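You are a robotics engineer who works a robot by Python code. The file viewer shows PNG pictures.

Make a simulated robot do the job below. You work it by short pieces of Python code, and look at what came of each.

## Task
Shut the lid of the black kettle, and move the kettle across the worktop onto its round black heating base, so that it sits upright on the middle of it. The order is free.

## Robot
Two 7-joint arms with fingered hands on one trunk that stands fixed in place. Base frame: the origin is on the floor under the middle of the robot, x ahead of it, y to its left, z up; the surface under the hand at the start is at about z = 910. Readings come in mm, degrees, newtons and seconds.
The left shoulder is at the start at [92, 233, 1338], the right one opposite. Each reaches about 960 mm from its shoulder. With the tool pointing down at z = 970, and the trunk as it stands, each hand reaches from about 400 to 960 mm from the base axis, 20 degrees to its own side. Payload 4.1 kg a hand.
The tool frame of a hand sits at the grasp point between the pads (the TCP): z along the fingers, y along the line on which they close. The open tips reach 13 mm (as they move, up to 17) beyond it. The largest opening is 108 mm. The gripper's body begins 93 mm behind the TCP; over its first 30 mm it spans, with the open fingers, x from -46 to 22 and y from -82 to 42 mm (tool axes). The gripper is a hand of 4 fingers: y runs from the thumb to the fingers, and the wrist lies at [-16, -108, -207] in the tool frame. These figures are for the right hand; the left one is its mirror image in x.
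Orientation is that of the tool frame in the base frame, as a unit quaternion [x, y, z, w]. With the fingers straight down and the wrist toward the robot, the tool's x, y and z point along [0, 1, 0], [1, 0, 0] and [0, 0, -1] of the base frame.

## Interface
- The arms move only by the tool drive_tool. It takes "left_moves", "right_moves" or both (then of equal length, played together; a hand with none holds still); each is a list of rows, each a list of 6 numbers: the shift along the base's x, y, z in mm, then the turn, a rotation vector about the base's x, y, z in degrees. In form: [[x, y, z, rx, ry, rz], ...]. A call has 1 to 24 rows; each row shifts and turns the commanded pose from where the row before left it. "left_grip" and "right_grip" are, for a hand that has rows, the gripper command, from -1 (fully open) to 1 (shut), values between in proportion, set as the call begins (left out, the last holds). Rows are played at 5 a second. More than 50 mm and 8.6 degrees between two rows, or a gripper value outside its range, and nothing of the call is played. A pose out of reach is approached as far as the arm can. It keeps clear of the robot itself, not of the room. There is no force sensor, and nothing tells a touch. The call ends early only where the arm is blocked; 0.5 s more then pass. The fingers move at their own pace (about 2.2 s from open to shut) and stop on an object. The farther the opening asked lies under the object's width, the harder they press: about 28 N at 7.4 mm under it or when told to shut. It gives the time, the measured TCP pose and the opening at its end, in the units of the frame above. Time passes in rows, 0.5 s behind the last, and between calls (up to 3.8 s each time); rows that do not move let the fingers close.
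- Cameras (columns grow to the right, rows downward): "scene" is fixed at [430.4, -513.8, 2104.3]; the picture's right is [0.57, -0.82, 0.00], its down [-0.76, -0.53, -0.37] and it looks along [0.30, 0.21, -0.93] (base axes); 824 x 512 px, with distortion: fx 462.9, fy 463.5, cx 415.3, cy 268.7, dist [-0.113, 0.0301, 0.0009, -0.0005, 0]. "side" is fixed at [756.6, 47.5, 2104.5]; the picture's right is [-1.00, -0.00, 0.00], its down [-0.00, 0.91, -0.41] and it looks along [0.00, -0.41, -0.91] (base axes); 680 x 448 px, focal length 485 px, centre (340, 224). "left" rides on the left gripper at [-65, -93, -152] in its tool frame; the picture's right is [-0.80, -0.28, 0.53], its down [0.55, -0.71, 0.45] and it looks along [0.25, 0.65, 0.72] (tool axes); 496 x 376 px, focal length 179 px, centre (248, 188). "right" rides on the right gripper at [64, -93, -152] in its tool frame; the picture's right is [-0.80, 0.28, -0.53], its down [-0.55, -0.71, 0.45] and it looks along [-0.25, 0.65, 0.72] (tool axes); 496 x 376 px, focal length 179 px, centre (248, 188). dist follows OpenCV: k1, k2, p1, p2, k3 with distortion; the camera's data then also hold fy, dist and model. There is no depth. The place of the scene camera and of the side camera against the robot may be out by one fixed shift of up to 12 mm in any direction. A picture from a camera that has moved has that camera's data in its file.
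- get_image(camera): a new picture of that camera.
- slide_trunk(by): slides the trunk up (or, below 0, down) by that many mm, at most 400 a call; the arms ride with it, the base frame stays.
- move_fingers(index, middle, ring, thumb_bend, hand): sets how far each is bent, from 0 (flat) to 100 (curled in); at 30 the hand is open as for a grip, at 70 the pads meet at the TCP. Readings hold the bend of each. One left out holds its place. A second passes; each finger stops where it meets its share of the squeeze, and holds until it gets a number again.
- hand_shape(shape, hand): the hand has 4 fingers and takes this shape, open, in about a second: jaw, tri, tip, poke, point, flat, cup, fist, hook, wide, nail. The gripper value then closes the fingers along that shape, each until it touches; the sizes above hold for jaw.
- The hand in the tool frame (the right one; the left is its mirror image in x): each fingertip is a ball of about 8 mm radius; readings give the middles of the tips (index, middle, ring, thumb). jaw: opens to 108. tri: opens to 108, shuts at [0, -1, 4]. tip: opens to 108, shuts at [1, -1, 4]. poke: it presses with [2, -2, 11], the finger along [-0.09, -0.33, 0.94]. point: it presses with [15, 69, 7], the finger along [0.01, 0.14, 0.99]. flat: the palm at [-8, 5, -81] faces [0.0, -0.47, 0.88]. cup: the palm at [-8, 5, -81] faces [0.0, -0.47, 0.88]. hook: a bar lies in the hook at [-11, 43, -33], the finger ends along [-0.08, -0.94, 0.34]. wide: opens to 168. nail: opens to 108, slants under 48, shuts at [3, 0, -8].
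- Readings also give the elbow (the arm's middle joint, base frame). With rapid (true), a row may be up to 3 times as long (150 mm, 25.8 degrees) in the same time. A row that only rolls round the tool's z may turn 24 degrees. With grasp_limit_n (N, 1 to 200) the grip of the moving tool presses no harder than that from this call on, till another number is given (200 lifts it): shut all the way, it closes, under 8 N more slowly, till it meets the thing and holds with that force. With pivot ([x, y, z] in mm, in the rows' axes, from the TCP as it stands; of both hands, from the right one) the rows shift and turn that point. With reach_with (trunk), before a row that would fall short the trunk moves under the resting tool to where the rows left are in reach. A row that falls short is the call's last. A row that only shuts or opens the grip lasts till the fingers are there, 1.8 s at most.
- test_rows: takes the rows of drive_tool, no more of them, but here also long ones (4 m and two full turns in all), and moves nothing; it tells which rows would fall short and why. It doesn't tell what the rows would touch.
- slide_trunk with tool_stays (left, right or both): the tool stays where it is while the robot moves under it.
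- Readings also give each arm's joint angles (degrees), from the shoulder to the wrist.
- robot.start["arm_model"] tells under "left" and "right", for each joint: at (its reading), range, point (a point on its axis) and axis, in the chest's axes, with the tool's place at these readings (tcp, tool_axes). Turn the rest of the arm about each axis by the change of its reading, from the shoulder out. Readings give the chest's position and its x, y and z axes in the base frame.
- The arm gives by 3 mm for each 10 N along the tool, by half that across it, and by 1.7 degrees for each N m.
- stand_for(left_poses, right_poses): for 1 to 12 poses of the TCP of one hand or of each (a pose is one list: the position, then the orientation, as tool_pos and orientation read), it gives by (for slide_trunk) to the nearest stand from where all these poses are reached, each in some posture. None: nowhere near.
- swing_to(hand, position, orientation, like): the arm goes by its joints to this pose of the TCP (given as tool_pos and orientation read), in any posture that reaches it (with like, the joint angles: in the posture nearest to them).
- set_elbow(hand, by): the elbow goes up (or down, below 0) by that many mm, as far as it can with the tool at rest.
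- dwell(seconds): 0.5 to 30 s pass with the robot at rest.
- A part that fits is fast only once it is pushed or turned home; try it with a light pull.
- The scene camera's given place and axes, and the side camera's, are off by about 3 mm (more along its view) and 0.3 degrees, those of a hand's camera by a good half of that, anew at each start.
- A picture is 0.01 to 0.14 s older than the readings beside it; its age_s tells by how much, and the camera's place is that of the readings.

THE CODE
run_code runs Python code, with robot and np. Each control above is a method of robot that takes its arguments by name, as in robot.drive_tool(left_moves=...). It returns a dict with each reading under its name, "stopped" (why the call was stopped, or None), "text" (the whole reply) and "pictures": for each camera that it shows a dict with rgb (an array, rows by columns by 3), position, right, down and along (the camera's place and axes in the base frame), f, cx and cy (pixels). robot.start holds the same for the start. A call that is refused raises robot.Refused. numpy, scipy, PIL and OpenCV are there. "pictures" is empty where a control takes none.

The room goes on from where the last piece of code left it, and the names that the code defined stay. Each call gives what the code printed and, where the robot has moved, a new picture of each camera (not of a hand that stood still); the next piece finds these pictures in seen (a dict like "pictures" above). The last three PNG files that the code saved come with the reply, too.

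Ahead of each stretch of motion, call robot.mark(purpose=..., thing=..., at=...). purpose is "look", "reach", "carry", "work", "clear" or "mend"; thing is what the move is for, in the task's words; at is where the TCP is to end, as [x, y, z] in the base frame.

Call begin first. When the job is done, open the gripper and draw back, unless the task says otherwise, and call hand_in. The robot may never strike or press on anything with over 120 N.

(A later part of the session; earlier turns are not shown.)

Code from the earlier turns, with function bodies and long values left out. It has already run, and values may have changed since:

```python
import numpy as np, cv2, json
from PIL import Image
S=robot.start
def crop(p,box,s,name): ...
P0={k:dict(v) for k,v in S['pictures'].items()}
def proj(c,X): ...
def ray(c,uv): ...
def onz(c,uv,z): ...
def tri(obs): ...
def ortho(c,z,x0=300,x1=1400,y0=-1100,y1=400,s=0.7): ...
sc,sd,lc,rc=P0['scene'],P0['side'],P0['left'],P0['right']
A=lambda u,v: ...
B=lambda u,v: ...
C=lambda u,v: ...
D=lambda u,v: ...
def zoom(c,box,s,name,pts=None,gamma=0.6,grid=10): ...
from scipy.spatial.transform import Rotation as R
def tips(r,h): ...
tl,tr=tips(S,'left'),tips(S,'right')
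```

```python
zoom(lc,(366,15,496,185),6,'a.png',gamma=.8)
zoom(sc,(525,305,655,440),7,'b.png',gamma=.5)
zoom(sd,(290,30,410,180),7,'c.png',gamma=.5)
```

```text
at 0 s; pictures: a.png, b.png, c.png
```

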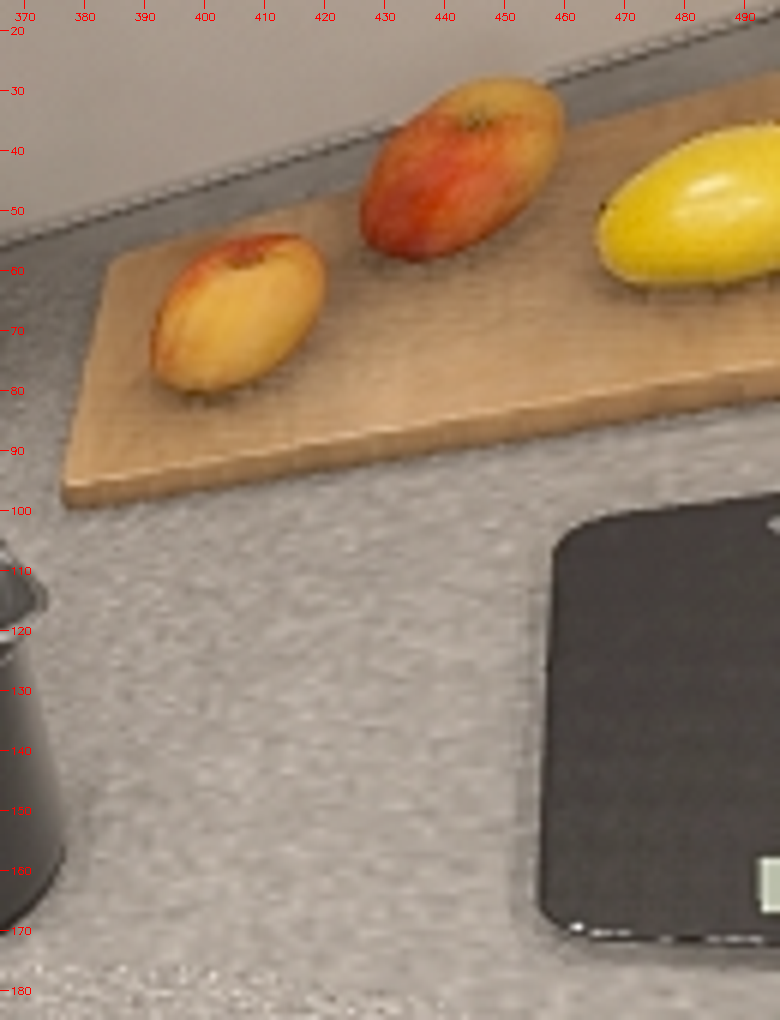

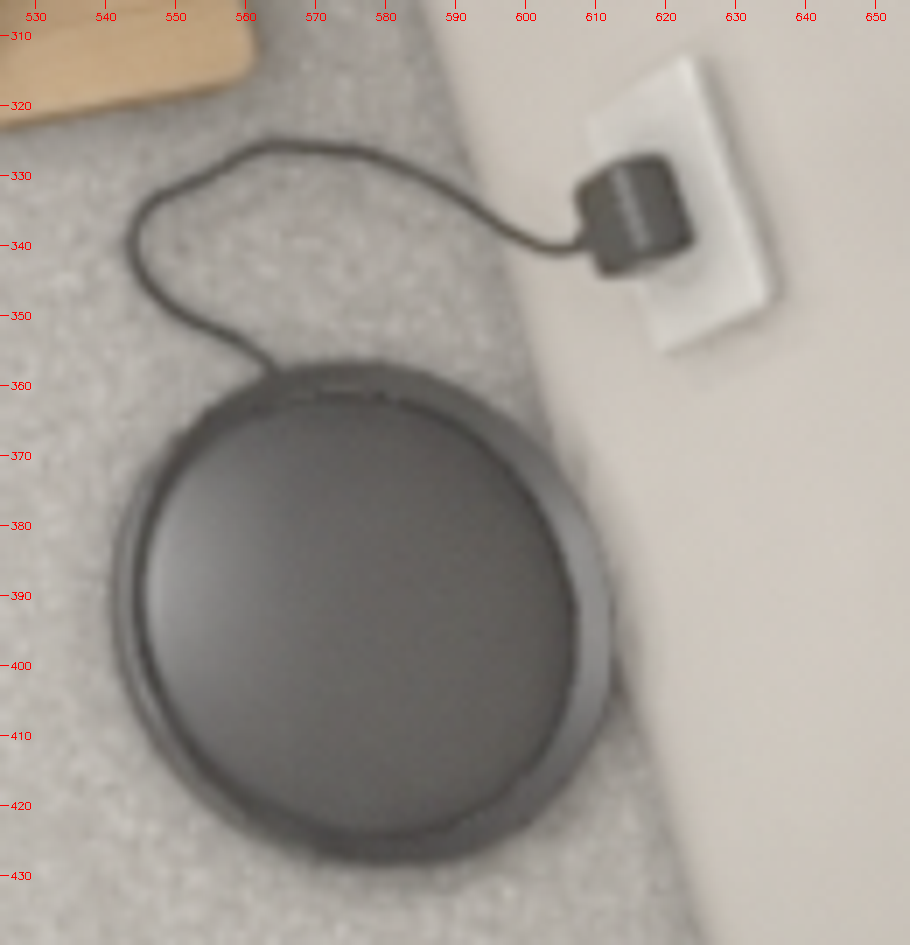

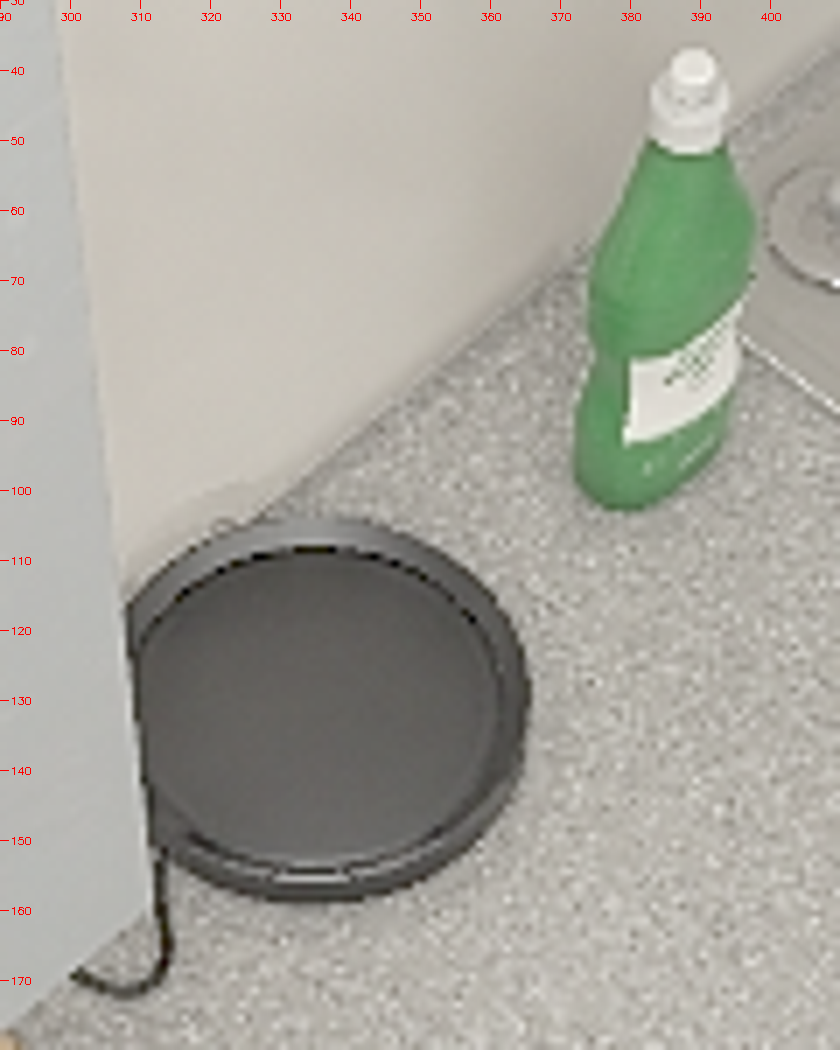

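```python
from scipy.optimize import least_squares
a=lambda u,v:np.array([u/5+370,v/5+210]); b=lambda u,v:np.array([u/5+195,v/5+165]); c_=lambda u,v:np.array([u/8+155,v/8+145]); d=lambda u,v:np.array([u/6+366,v/6+15])
F={
'btn':{'scene':a(99,748),'side':b(1093,536),'right':c_(207,829)},
'logo':{'scene':a(418,586),'side':b(769,381),'right':c_(543,596)},
'd1':{'scene':a(53,590),'side':b(998,670),'right':c_(118,629),'left':d(760,912)},
'd2':{'scene':a(96,584),'side':b(961,635),'right':c_(186,617),'left':d(759,858)},
'd3':{'scene':a(115,696),'side':b(1043,553),'right':c_(225,765)},
'd4':{'scene':a(70,704),'side':b(1078,584),'right':c_(160,785)},
'ap1':{'scene':a(636,149),'side':b(252,420),'right':c_(688,174),'left':d(239,313)},
'ap2':{'scene':a(798,262),'left':d(463,168)},
'lem':{'scene':a(710,440),'side':b(496,211),'right':c_(794,440)},
'lemtip':{'scene':a(711,528),'side':b(570,181),'right':c_(800,521)},
'bc1':{'scene':a(483,88),'side':b(252,616),'right':c_(527,108),'left':d(66,484)},
'spout':{'scene':A(335,715),'side':B(768,222),'left':C(657,460),'right':D(365,630)},
'knob':{'scene':A(388,203),'side':B(237,432)},
'cap':{'scene':np.array([637.5,481.]),'side':np.array([389,39.3]),'right':np.array([359,300.5])},
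}
K=[('scene',tl[0],(212.7,155.2)),('scene',tl[3],(163.5,194.2)),('side',tr[3],(527.7,191.3)),('side',tr[0],(456.3,199.7))]
names=['scene','side','left','right']
def adj(c,p):
    c=dict(c); Rm=R.from_rotvec(np.radians(p[3:6])).as_matrix()
    c['position']=c['position']+p[:3]
    for k in('right','down','along'): c[k]=Rm@c[k]
    return c
fk=[k for k in F if k!='cap']
X0=np.array([tri([(P0[n],uv) for n,uv in F[k].items()])[0] for k in fk])
def cams(x):
    sh=x[:3]
    out={}
    for i,n in enumerate(names):
        p=x[3+6*i:9+6*i].copy()
        if i<2: p[:3]+=sh
        out[n]=adj(P0[n],p)
    return out
def res(x):
    cs=cams(x); X=x[27:].reshape(-1,3); r=[x[:3]/7]
    for i in range(4):
        p=x[3+6*i:9+6*i]; k=1 if i<2 else .6
        r+= [p[:3]/(2.5*k),p[3:]/(.25*k)]
    for k,Xk in zip(fk,X):
        for n,uv in F[k].items(): r.append((proj(cs[n],Xk)[0]-uv)/.5)
    for n,Xk,uv in K: r.append((proj(cs[n],Xk)[0]-uv)/.7)
    return np.concatenate(r)
sol=least_squares(res,np.r_[np.zeros(27),X0.ravel()])
print(np.round(sol.x[:3],1)); print(np.round(sol.x[3:27].reshape(4,6),2)); print(sol.cost)
CS=cams(sol.x)
for k,Xk in zip(fk,sol.x[27:].reshape(-1,3)): print(k,np.round(Xk,1),{n:np.round(proj(CS[n],Xk)[0]-uv,1).tolist() for n,uv in F[k].items()})
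for n,Xk,uv in K: print(n,proj(CS[n],Xk)[0]-uv)
```

```text
[ 1.9 -8.5 -4.6]
[[ 1.49 -0.48 -2.7  -0.1  -0.17  0.13]
 [-1.25 -0.6   2.11  0.14 -0.39  0.07]
 [-2.52 -0.52 -0.82 -0.21  0.26 -0.09]
 [-1.48  1.33  1.25  0.09  0.07 -0.09]]
32.37479111012691
btn [ 579.5 -346.3  930. ] {'scene': [0.1, -0.2], 'side': [0.1, 0.0], 'right': [-0.0, 0.2]}
logo [ 743.  -431.5  928. ] {'scene': [0.1, -0.2], 'side': [0.1, 0.1], 'right': [0.1, 0.2]}
d1 [ 631.6 -277.   926.9] {'scene': [-0.3, -0.1], 'side': [-0.4, 0.3], 'right': [0.2, 0.4], 'left': [0.2, -0.1]}
d2 [ 648.7 -294.6  926.3] {'scene': [0.5, -0.2], 'side': [-0.2, 0.5], 'right': [-0.6, 0.3], 'left': [0.3, -0.3]}
d3 [ 605.2 -338.   929.4] {'scene': [0.3, 0.2], 'side': [0.1, -0.1], 'right': [-0.4, -0.4]}
d4 [ 588.2 -321.4  928.1] {'scene': [0.1, 0.3], 'side': [0.2, 0.1], 'right': [0.1, -0.5]}
ap1 [1004.2 -397.2  963.1] {'scene': [-0.3, 0.1], 'side': [-0.1, -0.1], 'right': [0.4, 0.1], 'left': [-0.1, 0.1]}
ap2 [ 997.3 -504.   963.8] {'scene': [-0.1, 0.3], 'left': [-0.2, -0.2]}
lem [ 886.6 -515.6  958.3] {'scene': [-0.1, 0.0], 'side': [-0.1, 0.1], 'right': [0.2, 0.2]}
lemtip [ 850.  -539.8  946.6] {'scene': [-0.5, -0.1], 'side': [-0.4, -0.2], 'right': [0.2, 0.5]}
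bc1 [1003.4 -302.9  930.1] {'scene': [-0.2, 0.0], 'side': [-0.4, 0.7], 'right': [0.3, 0.4], 'left': [0.6, -0.3]}
spout [ 794.9 -133.9 1104.3] {'scene': [0.5, -0.3], 'side': [0.3, -1.3], 'left': [-0.2, 1.1], 'right': [-0.5, -1.0]}
knob [ 928.2  -63.  1190.7] {'scene': [0.1, -0.1], 'side': [0.1, 0.1]}
scene [-0.68556067  0.63717956]
scene [ 0.38202591 -0.09591439]
side [ 0.71141613 -0.09536386]
side [0.25952081 0.14486225]
at 0 s; pictures: none, as the robot has not moved
```

```python
sc,sd,lc,rc=CS['scene'],CS['side'],CS['left'],CS['right']
def px(pts,ox,oy,s): return [np.array([u/s+ox,v/s+oy]) for u,v in pts]
def fitc(obs,x0,fixz=None):
    def f(p):
        z=p[2] if fixz is None else fixz
        return np.array([np.linalg.norm(onz(c,uv,z)[:2]-p[:2])-p[3] for c,l in obs for uv in l]+[0 if fixz is None else p[2]-fixz])
    s=least_squares(f,x0); return np.round(s.x,1),np.round(np.sqrt(np.mean(s.fun**2)),2)
bot=[(sc,px([(130,790),(160,855),(220,915),(280,938),(340,945),(420,932),(490,890),(540,840),(565,785)],335,135,8)),
(sd,px([(460,705),(550,755),(650,773),(750,757),(850,695),(920,600),(955,500),(960,420),(945,345)],225,325,9)),
(lc,px([(280,860),(320,910),(380,938),(460,950),(550,930),(630,885),(680,830),(695,790)],290,58,8)),
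(rc,px([(170,730),(210,785),(270,820),(330,832),(390,815)],110,30,6))]
rim=[(sc,px([(135,440),(170,370),(230,325),(290,310),(440,360),(480,410),(495,450),(125,520),(470,575),(500,500)],335,135,8)),
(sd,px([(345,265),(400,190),(480,125),(590,98),(500,640),(590,648),(700,615),(790,548)],225,325,9)),
(lc,px([(212,500),(230,565),(290,598),(350,603),(240,415),(320,360),(400,322),(480,305)],290,58,8)),
(rc,px([(248,490),(262,445),(310,428),(420,460),(470,510),(483,560)],110,30,6))]
print('bot',fitc(bot,[860,-90,910,80]),fitc(bot,[860,-90,910,80],912))
print('rim',fitc(rim,[860,-90,1100,65]))
bin_=[(sc,px([(143,590),(165,490),(240,415),(340,395),(440,415),(530,490),(575,620),(555,740),(480,810),(390,835),(280,800),(180,710)],525,305,7)),
(sd,px([(140,650),(220,572),(315,548),(420,580),(485,650),(500,710),(470,795),(400,850),(310,868),(220,850)],290,30,7))]
bout=[(sc,px([(112,590),(150,465),(230,395),(350,360),(470,395),(560,470),(612,620),(585,740),(500,830),(390,868),(270,835),(160,735)],525,305,7)),
(sd,px([(130,600),(220,535),(315,515),(430,545),(505,620),(530,700),(505,800),(430,870),(320,903),(220,885)],290,30,7))]
print('base in',fitc(bin_,[775,-775,925,80]),'out',fitc(bout,[775,-775,925,92]))
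for o in bin_: print(fitc([o],[775,-775,925,80],928))
for o in bout: print(fitc([o],[775,-775,925,80],930))
print('cap',tri([(CS[n],uv) for n,uv in F['cap'].items()]))
print('switch',tri([(sc,A(682,607)),(sd,B(292,183))]))
# wall line
for uv in px([(440,30),(520,300),(680,850)],525,305,7): print('wall sc',onz(sc,uv,910))
for uv in px([(300,485),(560,265),(820,50)],290,30,7): print('wall sd',onz(sd,uv,910))
print('cupboard corner',tri([(sc,a(592,88)),(sd,np.array([312,160.])),(rc,np.array([308,131.]))]))
for uv in [(324,65),(340,200),(352,300)]: print('front edge',onz(sc,uv,910))
```

```text
bot (array([863.7, -96.4, 917.3,  78.2]), np.float64(0.79)) (array([864.5, -95.9, 912. ,  77.2]), np.float64(1.26))
rim (array([ 864.5,  -96.2, 1102.1,   59.3]), np.float64(2.09))
base in (array([ 783.1, -780.4,  921.1,   79. ]), np.float64(1.21)) out (array([ 783.4, -780.7,  922.5,   92.1]), np.float64(2.29))
(array([ 780.9, -778.9,  928. ,   78.8]), np.float64(1.4))
(array([ 782.9, -775.7,  928. ,   78.2]), np.float64(0.73))
(array([ 781.2, -779.1,  930. ,   89.9]), np.float64(1.28))
(array([ 784.5, -775.2,  930. ,   93.8]), np.float64(1.43))
cap (array([ 637.60891213, -924.66644903, 1126.24759777]), [array([ 0.1, -0.3]), array([-0.5,  0.8]), array([0.8, 0.8])])
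switch (array([ 957.15010291, -165.75782726,  975.35375901]), [array([-0.1,  0. ]), array([-0.1, -0.1])])
wall sc [ 998.12882938 -703.40763794  910.        ]
wall sc [ 921.17325772 -778.66505692  910.        ]
wall sc [ 776.10747922 -921.81603188  910.        ]
wall sd [ 788.97953147 -902.83646999  910.        ]
wall sd [  673.47639607 -1024.01701572   910.        ]
wall sd [  550.31261055 -1150.35642577   910.        ]
cupboard corner (array([ 814.59349779, -414.5373783 , 1361.02487714]), [array([-1.2,  0. ]), array([-0.9, -0.4]), array([0.3, 0.4])])
front edge [1263.33020891  442.50982402  910.        ]
front edge [875.10978793  54.97564453 910.        ]
front edge [ 652.23622425 -165.10564031  910.        ]
at 0 s; pictures: none, as the robot has not moved
```

```python
KC=np.array([864.2,-96.2]); ha=np.radians(28.5)
eh=np.array([np.cos(ha),np.sin(ha),0]); es=np.array([-np.sin(ha),np.cos(ha),0]); ez=np.array([0,0,1.])
K0=np.array([*KC,0])
def loc(X): X=np.asarray(X)-K0; return np.round([X@eh,X@es,X[2]],1)
def W(h,s,z): return K0+h*eh+s*es+z*ez
def onplane(c,uv,n,p):
    d=ray(c,uv); return c['position']+d*((p-c['position'])@n)/(d@n)
# handle centre line from the left camera, in the kettle's plane of symmetry
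for uv in px([(200,480),(150,478),(115,470),(118,520),(140,590),(165,650),(200,680),(235,692)],290,58,8): print('handle',loc(onplane(lc,uv,es,K0)))
for uv in px([(75,660),(170,705),(350,610)],225,325,9): print('handle side',loc(onz(sd,uv,1085)),loc(onz(sd,uv,960)))
print('knob',loc([928.2,-63,1190.7]))
# lid's straight top edge
print('lidL',[loc(tri([(sc,np.array([335+172/8,135+135/8])),(lc,np.array([290+118/8,58+285/8])),(rc,D(330,245))])[0])])
print('lidR',[loc(tri([(sc,np.array([335+432/8,135+158/8])),(lc,np.array([290+252/8,58+70/8])),(rc,D(495,310))])[0])])
# lever
for u1,u2 in [((660,575),(288,145)),((685,622),(368,197))]:
    X,e=tri([(sc,px([u1],335,135,8)[0]),(sd,px([u2],225,325,9)[0])]); print('lever',loc(X),X,e,np.linalg.norm(X[:2]-KC))
# water
for c,uv in [(sc,px([(340,502)],335,135,8)[0]),(sc,px([(200,560)],335,135,8)[0]),(sd,px([(560,152)],225,325,9)[0]),(sd,px([(420,270)],225,325,9)[0])]:
    for z in np.arange(1100,910,-1.):
        X=onz(c,uv,z); r=np.linalg.norm(X[:2]-KC)
        if r>78-(z-915)/187*17-2.5: print('water z',z); break
th=np.radians(np.arange(0,360,3))
def circ(c,r,z): return np.stack([c[0]+r*np.cos(th),c[1]+r*np.sin(th),np.full(len(th),z)],-1)
pts=[(circ(KC,78,916),(255,0,0)),(circ(KC,61,1102),(0,255,0))]
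zoom(sc,(335,135,435,260),8,'a.png',pts);zoom(sd,(225,325,340,420),9,'b.png',pts);zoom(lc,(290,58,385,182),8,'c.png',pts)
```

```text
handle [  78.7    0.  1081. ]
handle [ 100.8   -0.  1079.3]
handle [ 115.8   -0.  1081.7]
handle [ 124.6    0.  1052.8]
handle [ 128.8   -0.  1009.3]
handle [129.2   0.  968.7]
handle [116.6  -0.  950.8]
handle [ 99.9   0.  947.1]
handle side [ 128.     1.6 1085. ] [147.3 -19.  960. ]
handle side [ 113.3   20.1 1085. ] [130.9   1.8 960. ]
handle side [  70.2   21.  1085. ] [ 82.5   2.7 960. ]
knob [  72.1   -1.4 1190.7]
lidL [array([  47.3,   39.4, 1203.7])]
lidR [array([  45.8,  -35.6, 1208.9])]
lever [  48.  -105.5  975. ] [ 956.76323373 -166.01356034  975.04772088] [array([-0.2,  0.1]), array([-0.2, -0.1])] 115.93914544526208
lever [  43.8 -103.7  937.4] [ 952.21711651 -166.43891553  937.38531759] [array([-4.2,  2. ]), array([-4.6, -3.2])] 112.60780636276112
water z 964.0
water z 959.0
water z 987.0
water z 960.0
at 0 s; pictures: a.png, b.png, c.png
```

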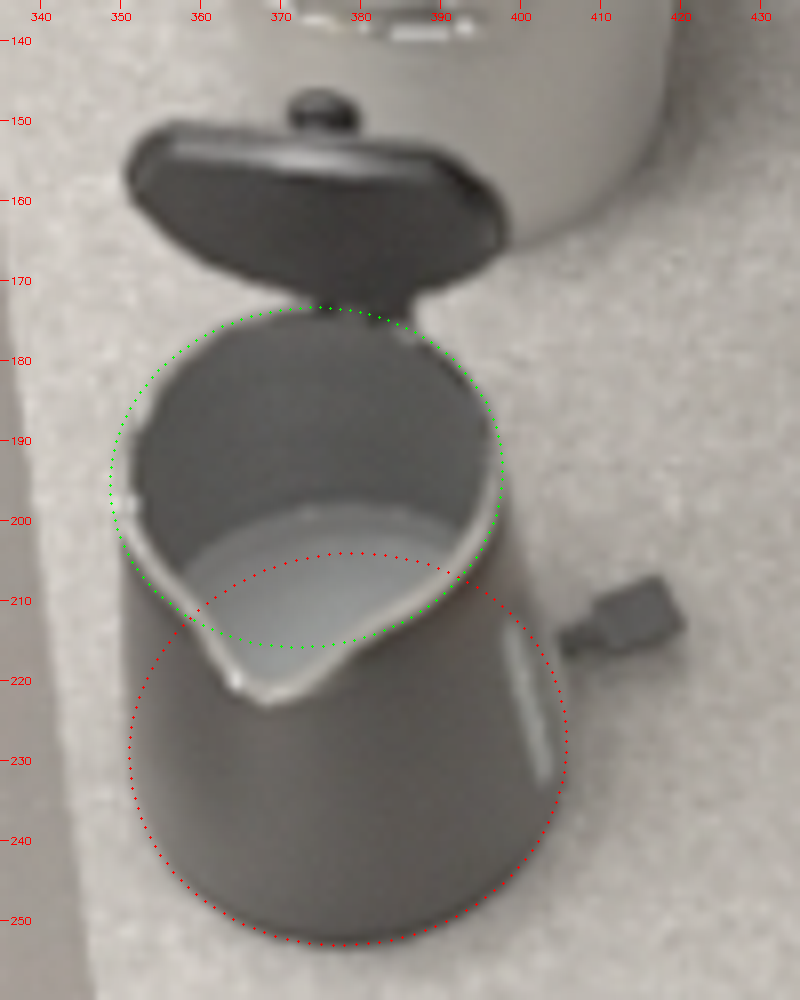

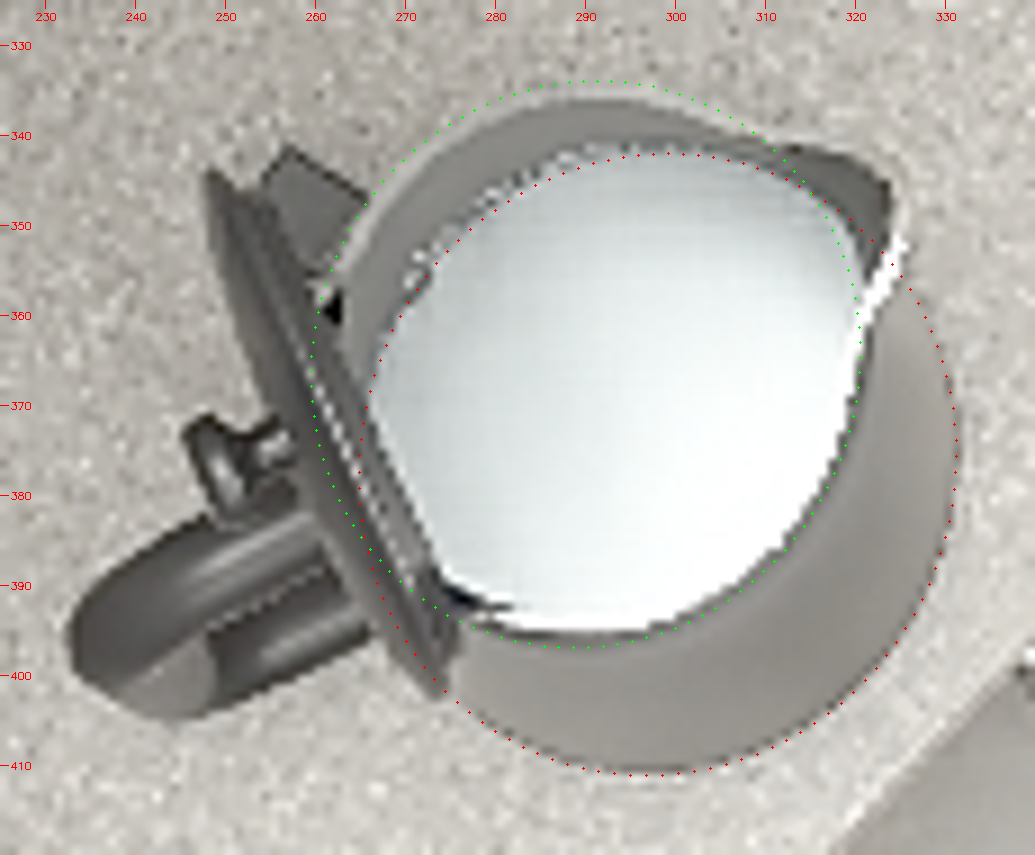

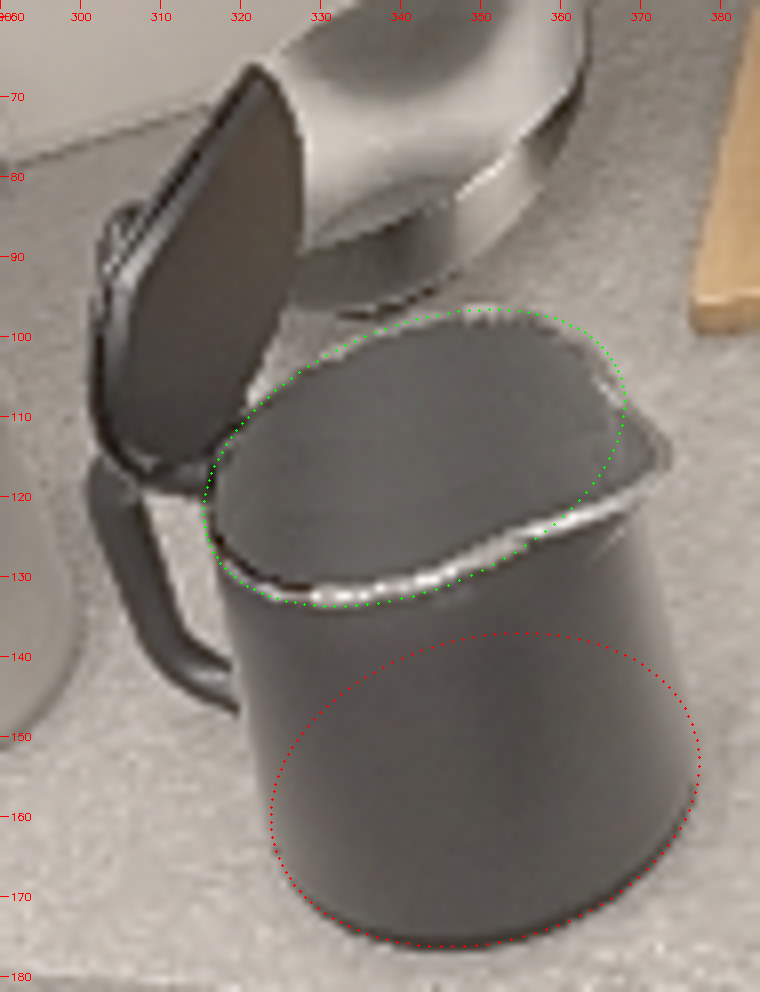

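```python
AM=S['arm_model']
def fk_(h,q):
    m=AM[h]; Rm=np.eye(3); t=np.zeros(3); pts=[]
    for i in range(7):
        p=np.array(m['point'][i]); ax=np.array(m['axis'][i]); ax=ax/np.linalg.norm(ax)
        pts.append(Rm@p+t)
        Ri=R.from_rotvec(ax*np.radians(q[i]-m['at'][i])).as_matrix()
        t=t+Rm@(p-Ri@p); Rm=Rm@Ri
    return Rm@np.array(m['tcp'])+t, Rm@np.array(m['tool_axes']).T, np.array(pts)
CH=np.array(S['chest position']); CA=np.array(S['chest axes']).T
def fkb(h,q,dz=0):
    p,Rm,pts=fk_(h,q); o=CH+[0,0,dz]
    return CA@p+o,CA@Rm,pts@CA.T+o
for h in('left','right'): print(fkb(h,AM[h]['at']))
def ik(h,p,Rm,q0,dz=0,w=0.02):
    lo,hi=np.array(AM[h]['range']).T
    def f(q):
        pp,RR,_=fkb(h,q,dz)
        return np.r_[pp-p,np.degrees(R.from_matrix(RR@Rm.T).as_rotvec())*4,w*(q-q0)]
    s=least_squares(f,np.clip(q0,lo+1,hi-1),bounds=(lo,hi))
    return s.x,np.linalg.norm(s.fun[:6])
def side(psi,pitch=0,hand='right'):
    ps,pt=np.radians([psi,pitch])
    z=np.array([np.cos(ps)*np.cos(pt),np.sin(ps)*np.cos(pt),-np.sin(pt)])
    y=np.array([np.sin(ps),-np.cos(ps),0])*(1 if hand=='right' else -1)
    return np.stack([np.cross(y,z),y,z],1)
BC=np.array([783.,-779.])
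def pose(p,Rm): return [float(v) for v in p]+R.from_matrix(Rm).as_quat().tolist()
for name,Cc,zz,rng in(('pick',KC,1055,[-40,-35,-30,-25,-20,80,90,95,100,105,110]),('place',BC,1070,[-60,-55,-50,-45,-40,-30,15,20,25,30,35,40])):
    for psi in rng:
        r=robot.stand_for(right_poses=[pose([*Cc,zz],side(psi))])
        print(name,psi,{k:v for k,v in r.items() if k in('by','text')})
```

```text
(array([ 586.78859,  149.92224, 1330.2671 ]), array([[-5.02960000e-04,  1.00002290e+00,  2.50032000e-03],
       [ 1.00000060e+00,  4.95040000e-04,  2.48000000e-06],
       [ 3.70000000e-07,  2.50008000e-03, -1.00002358e+00]]), array([[  70.1348 ,  166.72576, 1319.49212],
       [  91.78069,  234.21864, 1339.1662 ],
       [ 173.32292,  312.73532, 1358.82745],
       [ 381.97649,  473.6716 , 1417.08472],
       [ 416.04234,  374.45788, 1450.97993],
       [ 478.04534,  166.1134 , 1536.98537],
       [ 511.18369,  166.06168, 1493.16208]]))
(array([ 500.26234, -334.05148, 1378.90151]), array([[-1.00370000e-03,  1.00002270e+00,  2.50040000e-03],
       [ 1.00000056e+00,  9.95040000e-04, -1.97520000e-04],
       [-1.97780000e-04,  2.50048000e-03, -1.00002374e+00]]), array([[  70.26843, -164.57448, 1319.52708],
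       [  90.54581, -234.07712, 1332.79674],
       [ 124.06338, -342.07984, 1352.68676],
       [ 224.30829, -583.69356, 1419.22385],
       [ 299.14868, -541.81932, 1488.48135],
       [ 391.53205, -350.26032, 1585.59386],
       [ 424.77036, -350.212  , 1541.77028]]))
pick -40 {'text': 'by: None', 'by': None}
pick -35 {'text': 'by: None', 'by': None}
pick -30 {'text': 'by: None', 'by': None}
pick -25 {'text': 'by: None', 'by': None}
pick -20 {'text': 'by: -300.0', 'by': -300.0}
pick 80 {'text': 'by: -300.0', 'by': -300.0}
pick 90 {'text': 'by: -300.0', 'by': -300.0}
pick 95 {'text': 'by: -300.0', 'by': -300.0}
pick 100 {'text': 'by: None', 'by': None}
pick 105 {'text': 'by: None', 'by': None}
pick 110 {'text': 'by: None', 'by': None}
place -60 {'text': 'by: None', 'by': None}
place -55 {'text': 'by: None', 'by': None}
place -50 {'text': 'by: None', 'by': None}
place -45 {'text': 'by: None', 'by': None}
place -40 {'text': 'by: -200.0', 'by': -200.0}
place -30 {'text': 'by: -200.0', 'by': -200.0}
place 15 {'text': 'by: -200.0', 'by': -200.0}
place 20 {'text': 'by: -300.0', 'by': -300.0}
place 25 {'text': 'by: None', 'by': None}
place 30 {'text': 'by: None', 'by': None}
place 35 {'text': 'by: None', 'by': None}
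place 40 {'text': 'by: None', 'by': None}
at 0 s; pictures: scene, side
```

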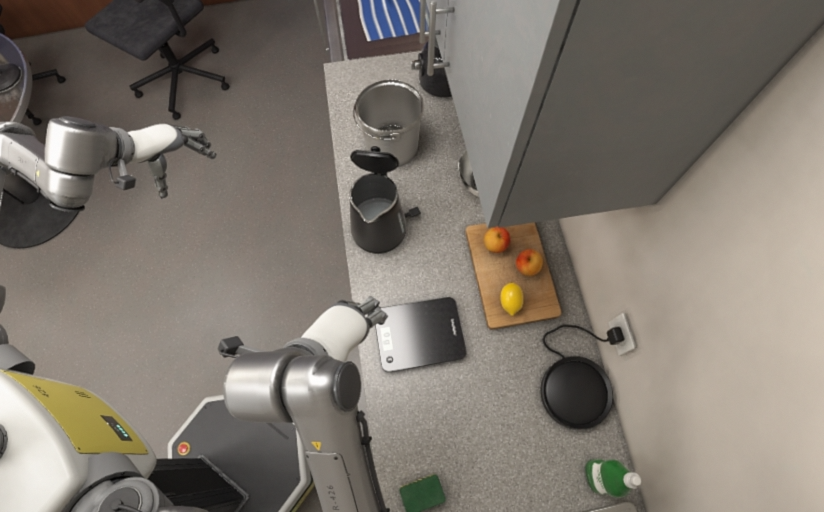

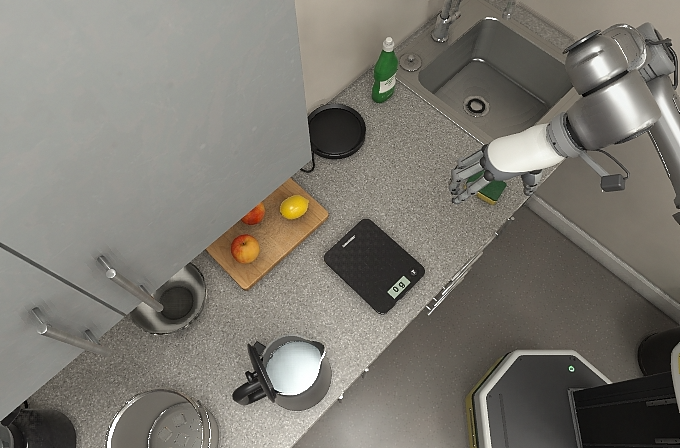

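```python
from scipy.spatial.transform import Slerp
from scipy.interpolate import CubicSpline, PchipInterpolator
def cur(r,h): return np.array(r[h+'_tool_pos'],float),R.from_quat(r[h+'_orientation']).as_matrix()
def rows_from(start,poses):
    out=[];p,Rm=start
    for q,Rq in poses:
        out.append([float(v) for v in np.r_[np.asarray(q)-p,np.degrees(R.from_matrix(Rq@Rm.T).as_rotvec())]]); p,Rm=np.asarray(q),Rq
    return out
def P3(c,z): return np.array([c[0],c[1],z],float)
# max reach
m=AM['right']
for q4 in (2,10,15,20,25,30,35,40):
    q=np.array(m['at']);q[3]=q4;_,_,pts=fk_('right',q)
    # wrist centre: on axis 6 nearest to axis 7
    pp,RR,_=fk_('right',q); w=pp+RR@np.array([-16,-108,-207.])
    print(q4,np.linalg.norm(w-pts[1]).round(1),end='; ')
print()
def T(psi1,psi2,dz=290,zt=1055):
    up=np.array([0,0,dz])
    pl=[(P3((700,-260),zt+30),side(60)),(P3(KC,zt),side(psi1)),(P3(KC,zt+50),side(psi1-3)),(P3((760,-280),zt+80),side(50)),(P3((710,-480),zt+80),side(5)),(P3((730,-670),zt+70),side(psi2+3)),(P3(BC,zt+45),side(psi2)),(P3(BC,zt+10),side(psi2))]
    pl=[(p+up,Rm) for p,Rm in pl]
    r=robot.test_rows(right_moves=rows_from(cur(S,'right'),pl))
    return r
r=T(92,-39); print({k:v for k,v in r.items() if k!='pictures'})
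```

```text
2 716.0; 10 712.9; 15 709.3; 20 704.2; 25 697.9; 30 690.2; 35 681.2; 40 670.9; 
{'stopped': None, 'text': 'every row is in reach\nright fingertips at the last pose, as now bent (base frame): [[745.0, -828.0, 1365.0], [744.0, -828.0, 1346.0], [741.0, -826.0, 1328.0], [820.0, -732.0, 1349.0]]', 'every row is in reach': '', 'right fingertips at the last pose, as now bent (base frame)': [[745.0, -828.0, 1365.0], [744.0, -828.0, 1346.0], [741.0, -826.0, 1328.0], [820.0, -732.0, 1349.0]]}
at 0 s; pictures: scene, side
```

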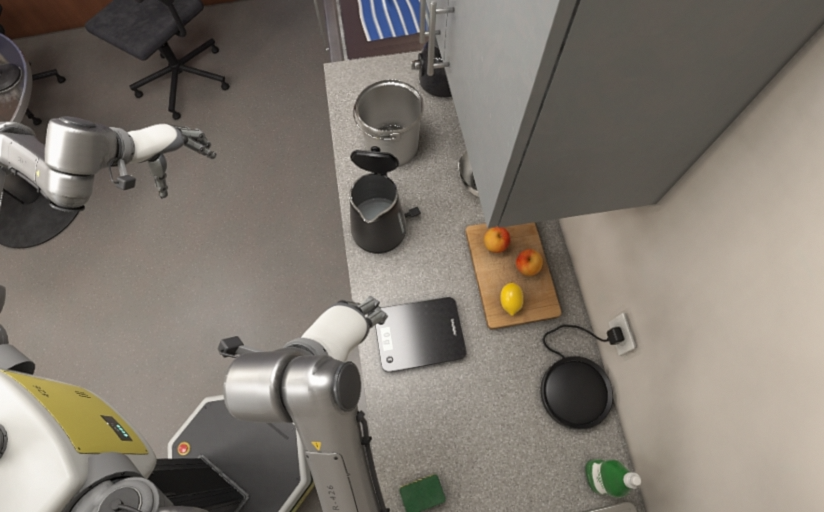

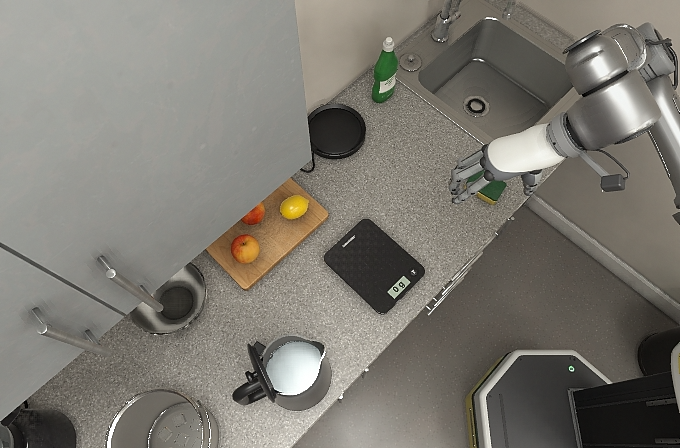

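```python
for p1,p2,dz in [(95,-39,290),(98,-39,290),(101,-39,290),(92,-42,290),(92,-45,290),(92,-48,290),(95,-42,250),(95,-42,320),(98,-45,250)]:
    r=T(p1,p2,dz); print(p1,p2,dz,r['text'].split('\nright fingertips')[0][:300])
ringL=np.array([28,61.5,-0.3])
HG=(66,1106)
def lidpt(ang,l,n,s): # ang: lid opening; l along lid from hinge; n above lid plane
    a=np.radians(ang); return W(HG[0]-l*np.cos(a)+n*np.sin(a),s,HG[1]+l*np.sin(a)+n*np.cos(a))
def Lpose(tip,psi,pitch):
    Rm=side(psi,pitch,'left'); return tip-Rm@ringL,Rm
for pt0 in (25,30,35):
    pl=[Lpose(W(110,70,1235),-55,pt0),Lpose(W(85,25,1192),-60,pt0)]+[Lpose(lidpt(a,82,16,25),-60,pt0+(45-pt0)*(80-a)/80) for a in (80,60,40,20,0)]
    pl=[(p+[0,0,290],Rm) for p,Rm in pl]
    r=robot.test_rows(left_moves=rows_from(cur(S,'left'),pl)); print(pt0,r['text'][:400])
```

```text
95 -39 290 every row is in reach
98 -39 290 every row is in reach
101 -39 290 every row is in reach
92 -42 290 every row is in reach
92 -45 290 every row is in reach
92 -48 290 every row is in reach
95 -42 250 every row is in reach
95 -42 320 every row is in reach
98 -45 250 every row is in reach
25 every row is in reach
left fingertips at the last pose, as now bent (base frame): [[851.0, -106.0, 1436.0], [844.0, -95.0, 1422.0], [837.0, -81.0, 1412.0], [739.0, -157.0, 1426.0]]
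30 every row is in reach
left fingertips at the last pose, as now bent (base frame): [[851.0, -106.0, 1436.0], [844.0, -95.0, 1422.0], [837.0, -81.0, 1413.0], [739.0, -157.0, 1426.0]]
35 every row is in reach
left fingertips at the last pose, as now bent (base frame): [[851.0, -106.0, 1436.0], [844.0, -95.0, 1422.0], [837.0, -81.0, 1413.0], [739.0, -157.0, 1426.0]]
at 0 s; pictures: scene, side
```

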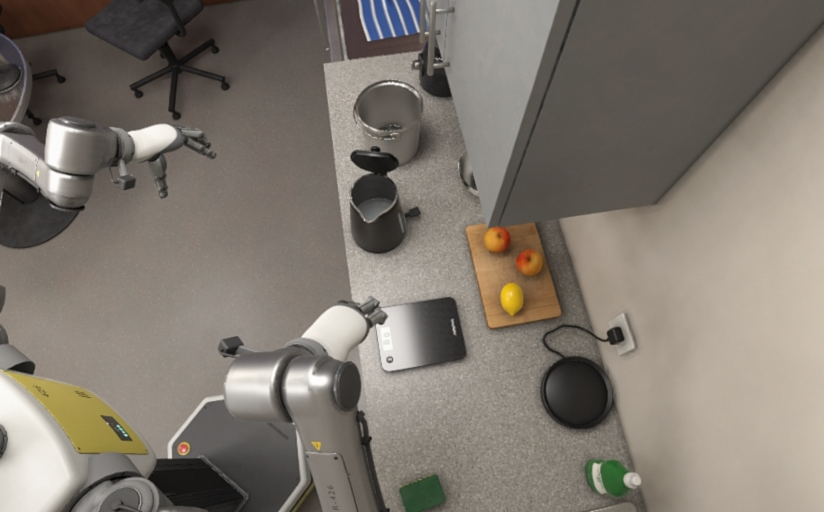

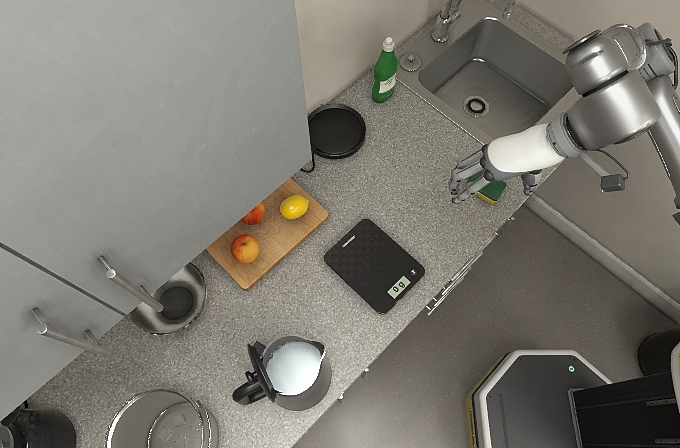

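```python
from scipy.spatial.transform import RotationSpline
def path(keys,n,ease=0.25,wrot=4.0):
    ps=np.array([k[0] for k in keys],float); Rs=R.from_matrix(np.array([k[1] for k in keys]))
    seg=[max(np.hypot(np.linalg.norm(ps[i+1]-ps[i]),wrot*np.degrees((Rs[i+1]*Rs[i].inv()).magnitude())),1e-3) for i in range(len(keys)-1)]
    t=np.r_[0,np.cumsum(seg)]; t/=t[-1]
    u=(np.arange(n)+.5)/n; v=np.minimum(1,np.minimum(u,1-u)/ease) if ease else np.ones(n)
    v=np.sin(v*np.pi/2); s=np.cumsum(v)/v.sum(); s[-1]=1
    if len(keys)==2: pp=ps[0]+s[:,None]*(ps[1]-ps[0])
    else: pp=PchipInterpolator(t,ps)(s)
    RR=Slerp(t,Rs)(np.clip(s,0,1)).as_matrix()
    return list(zip(pp,RR))
def mx(rows): r=np.array(rows); return np.linalg.norm(r[:,:3],axis=1).max().round(1),np.linalg.norm(r[:,3:],axis=1).max().round(1)
def show(r):
    print(r['stopped'],{k:r[k] for k in r if k.startswith(('left_','right_','chest p','time','trunk'))})
Rk=[cur(S,'right'),(np.array([715,-215,1350.]),side(62))]
Lk=[cur(S,'left'),Lpose(W(75,170,1255),-52,28)]
rr=rows_from(Rk[0],path(Rk,22)); lr=rows_from(Lk[0],path(Lk,22))
print(mx(rr),mx(lr),Lk[1][0])
t=robot.test_rows(left_moves=lr,right_moves=rr); print(t['text'])
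if 'every row is in reach' in t['text'] and mx(rr)[1]<8.6:
    robot.mark(purpose='reach',thing='black kettle',at=[715,-215,1350])
    r=robot.hand_shape(shape='wide',hand='right'); show(r)
    r=robot.drive_tool(left_moves=lr,right_moves=rr); show(r)
    CR,CL=Rk[1],Lk[1]
```

```text
(np.float64(13.5), np.float64(5.2)) (np.float64(13.7), np.float64(4.0)) [ 808.78770744   40.55534186 1279.58169113]
every row is in reach
left fingertips at the last pose, as now bent (base frame): [[861.0, 72.0, 1287.0], [855.0, 79.0, 1270.0], [849.0, 89.0, 1256.0], [759.0, 4.0, 1274.0]]
right fingertips at the last pose, as now bent (base frame): [[768.0, -239.0, 1360.0], [769.0, -240.0, 1341.0], [767.0, -243.0, 1323.0], [659.0, -184.0, 1344.0]]
None {'time_s': 0.9, 'left_tool_pos': [591.0, 147.6, 1327.1], 'left_orientation': [0.708, 0.707, 0.0, -0.002], 'left_grip_width': 107.4, 'left_shape': 'jaw', 'left_bend': [30.0, 30.0, 30.0, 30.0], 'left_fingertips': [[-8.8, 60.7, 3.8], [9.8, 61.2, 3.1], [28.0, 61.5, -0.3], [6.8, -61.0, 2.5]], 'left_joint angles': [87.0, 61.9, -52.2, 126.7, 74.9, -98.1, 80.4], 'left_elbow': [382.4, 471.1, 1416.0], 'right_tool_pos': [503.8, -336.1, 1374.8], 'right_orientation': [0.707, 0.707, 0.0, -0.001], 'right_grip_width': 165.3, 'right_shape': 'wide', 'right_bend': [12.0, 15.0, 12.0, 0.0], 'right_fingertips': [[8.7, 90.9, -19.6], [-9.7, 88.9, -16.3], [-28.3, 89.2, -22.1], [-9.6, -89.3, -15.3]], 'right_joint angles': [68.9, 89.0, -24.5, 109.5, -90.3, 95.5, -140.9], 'right_elbow': [223.1, -586.2, 1418.7], 'trunk travel left (down, up)': [-825.0, 115.0], 'chest position': [5.0, 0.1, 1319.2]}
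None {'time_s': 6.5, 'left_tool_pos': [806.3, 39.7, 1281.5], 'left_orientation': [0.375, 0.771, -0.228, 0.463], 'left_grip_width': 107.4, 'left_shape': 'jaw', 'left_bend': [30.0, 30.0, 30.0, 30.0], 'left_fingertips': [[-8.8, 60.7, 3.8], [9.9, 61.5, 4.1], [28.0, 61.5, -0.3], [6.8, -61.0, 2.5]], 'left_joint angles': [63.3, 37.0, -48.7, 101.3, 17.9, -68.2, 131.9], 'left_elbow': [425.8, 383.5, 1223.9], 'right_tool_pos': [711.9, -215.0, 1349.1], 'right_orientation': [0.608, 0.364, 0.605, -0.364], 'right_grip_width': 167.5, 'right_shape': 'wide', 'right_bend': [12.0, 14.0, 10.0, 0.0], 'right_fingertips': [[8.7, 90.9, -19.6], [-10.5, 91.7, -19.0], [-28.7, 91.8, -22.3], [-9.6, -89.3, -15.3]], 'right_joint angles': [36.6, 57.0, -9.3, 104.8, -123.9, 33.1, -77.5], 'right_elbow': [284.8, -531.5, 1186.6], 'trunk travel left (down, up)': [-825.0, 115.0], 'chest position': [5.7, -1.8, 1319.2]}
at 7 s; pictures: scene, right, left, side
```

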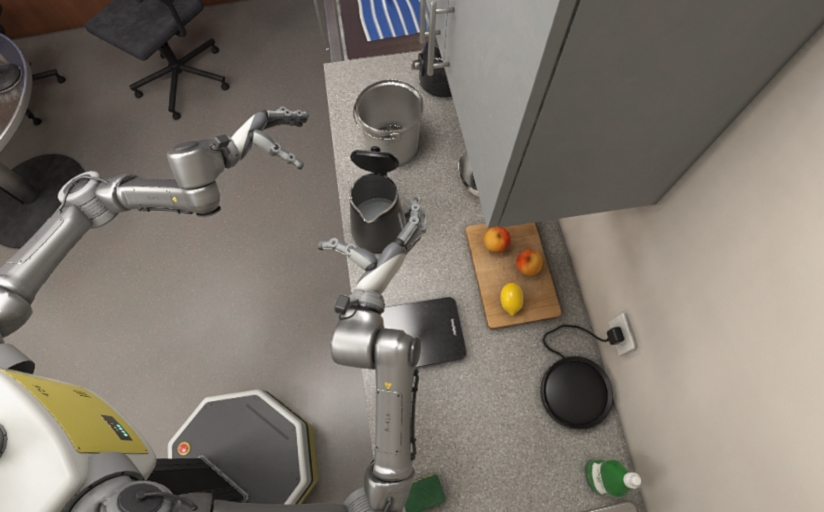

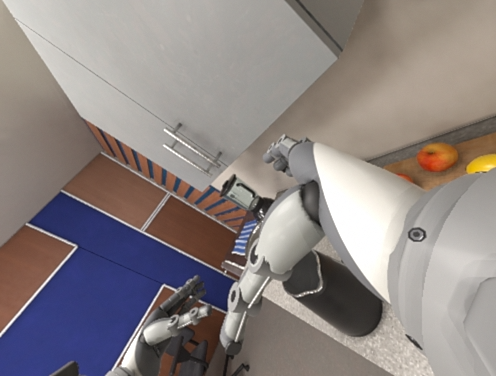

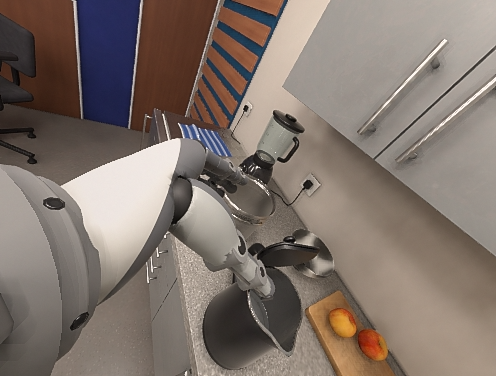

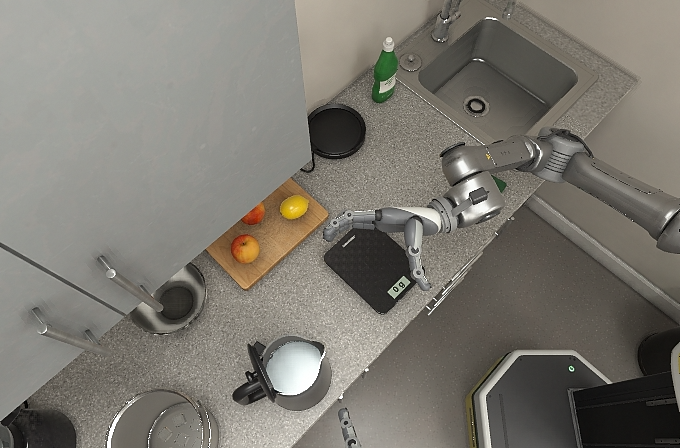

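```python
R1=r; P1={k:dict(v) for k,v in seen.items()}
def jac(h,q,dz=0):
    p0,R0,_=fkb(h,q,dz); J=np.zeros((6,7))
    for i in range(7):
        qq=np.array(q,float);qq[i]+=.01; p,Rm,_=fkb(h,qq,dz)
        J[:3,i]=(p-p0)/.01; J[3:,i]=np.degrees(R.from_matrix(Rm@R0.T).as_rotvec())/.01
    return J
def sim(h,q,poses,dz=0,sub=4):
    q=np.array(q,float); out=[]
    for p,Rm in poses:
        for k in range(sub+3):
            pp,RR,_=fkb(h,q,dz); e=np.r_[p-pp,np.degrees(R.from_matrix(Rm@RR.T).as_rotvec())]
            q=q+np.linalg.pinv(jac(h,q,dz))@e/max(1,sub-k)
        out.append((q.copy(),fkb(h,q,dz)[2][3]))
    return out
np.set_printoptions(precision=1,suppress=True,linewidth=160)
o=sim('right',S['right_joint angles'],path(Rk,22)); print(o[-1],R1['right_joint angles'],R1['right_elbow'])
o=sim('left',S['left_joint angles'],path(Lk,22)); print(o[-1],R1['left_joint angles'],R1['left_elbow'])
def swivel(h,q):
    p,Rm,pts=fkb(h,q); w=p+Rm@np.array([-16 if h=='right' else 16,-108,-207.]); s=pts[1]; e=pts[3]
    u=(w-s)/np.linalg.norm(w-s); v=e-s-u*((e-s)@u); up=ez-u*u[2]; up/=np.linalg.norm(up)
    return round(np.degrees(np.arcsin(v@up/np.linalg.norm(v))),1),round(np.linalg.norm(v)),round(np.linalg.norm(w-s))
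for h in('right','left'): print(h,swivel(h,S[h+'_joint angles']),swivel(h,R1[h+'_joint angles']))
# fingertips check of calibration
def recam(n,pic):
    if n in('scene','side'):
        c=dict(CS[n]); c['rgb']=pic['rgb']; return c
    c0,c1=P0[n],CS[n]
    M0=np.stack([c0['right'],c0['down'],c0['along']],1); M1=np.stack([c1['right'],c1['down'],c1['along']],1)
    M=np.stack([pic['right'],pic['down'],pic['along']],1); c=dict(pic)
    c['position']=pic['position']+M@M0.T@(c1['position']-c0['position']); Mn=M@M0.T@M1
    c['right'],c['down'],c['along']=Mn.T; return c
C1={n:recam(n,p) for n,p in P1.items()}
tl1,tr1=tips(R1,'left'),tips(R1,'right')
zoom(C1['scene'],(230,95,440,320),5,'a.png',[(tl1,(255,0,0)),(tr1,(255,0,0))],gamma=.8)
zoom(C1['side'],(310,170,480,300),7,'b.png',[(tr1,(255,0,0))],gamma=.8)
zoom(C1['left'],(190,220,340,376),7,'c.png',pts+[(np.array([W(66,0,1106),W(72,-1.4,1190.7),W(47,39,1204),W(46,-36,1209),W(-79,0,1104)]),(0,255,255))],gamma=.5)
```

```text
(array([  36.9,   56.4,   -9.9,  102.8, -122.4,   32. ,  -79.8]), array([ 288.6, -529.3, 1182.5])) [36.6, 57.0, -9.3, 104.8, -123.9, 33.1, -77.5] [284.8, -531.5, 1186.6]
(array([ 63.8,  36.5, -49.4,  99.7,  17.9, -67.2, 131.9]), array([ 429.9,  379.1, 1223.6])) [63.3, 37.0, -48.7, 101.3, 17.9, -68.2, 131.9] [425.8, 383.5, 1223.9]
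right (np.float64(-17.2), 291, 410) (np.float64(-31.8), 280, 444)
left (np.float64(-8.0), 289, 440) (np.float64(-30.9), 250, 523)
Traceback (most recent call last):
  File "code14", line 38, in <module>
    zoom(C1['left'],(190,220,340,376),7,'c.png',pts+[(np.array([W(66,0,1106),W(72,-1.4,1190.7),W(47,39,1204),W(46,-36,1209),W(-79,0,1104)]),(0,255,255))],gamma=.5)
                                                ~~~^~~~~~~~~~~~~~~~~~~~~~~~~~~~~~~~~~~~~~~~~~~~~~~~~~~~~~~~~~~~~~~~~~~~~~~~~~~~~~~~~~~~~~~~~~~~~~~~~~~~~~
ValueError: setting an array element with a sequence. The requested array has an inhomogeneous shape after 2 dimensions. The detected shape was (1, 2) + inhomogeneous part.
at 7 s; pictures: a.png, b.png
```

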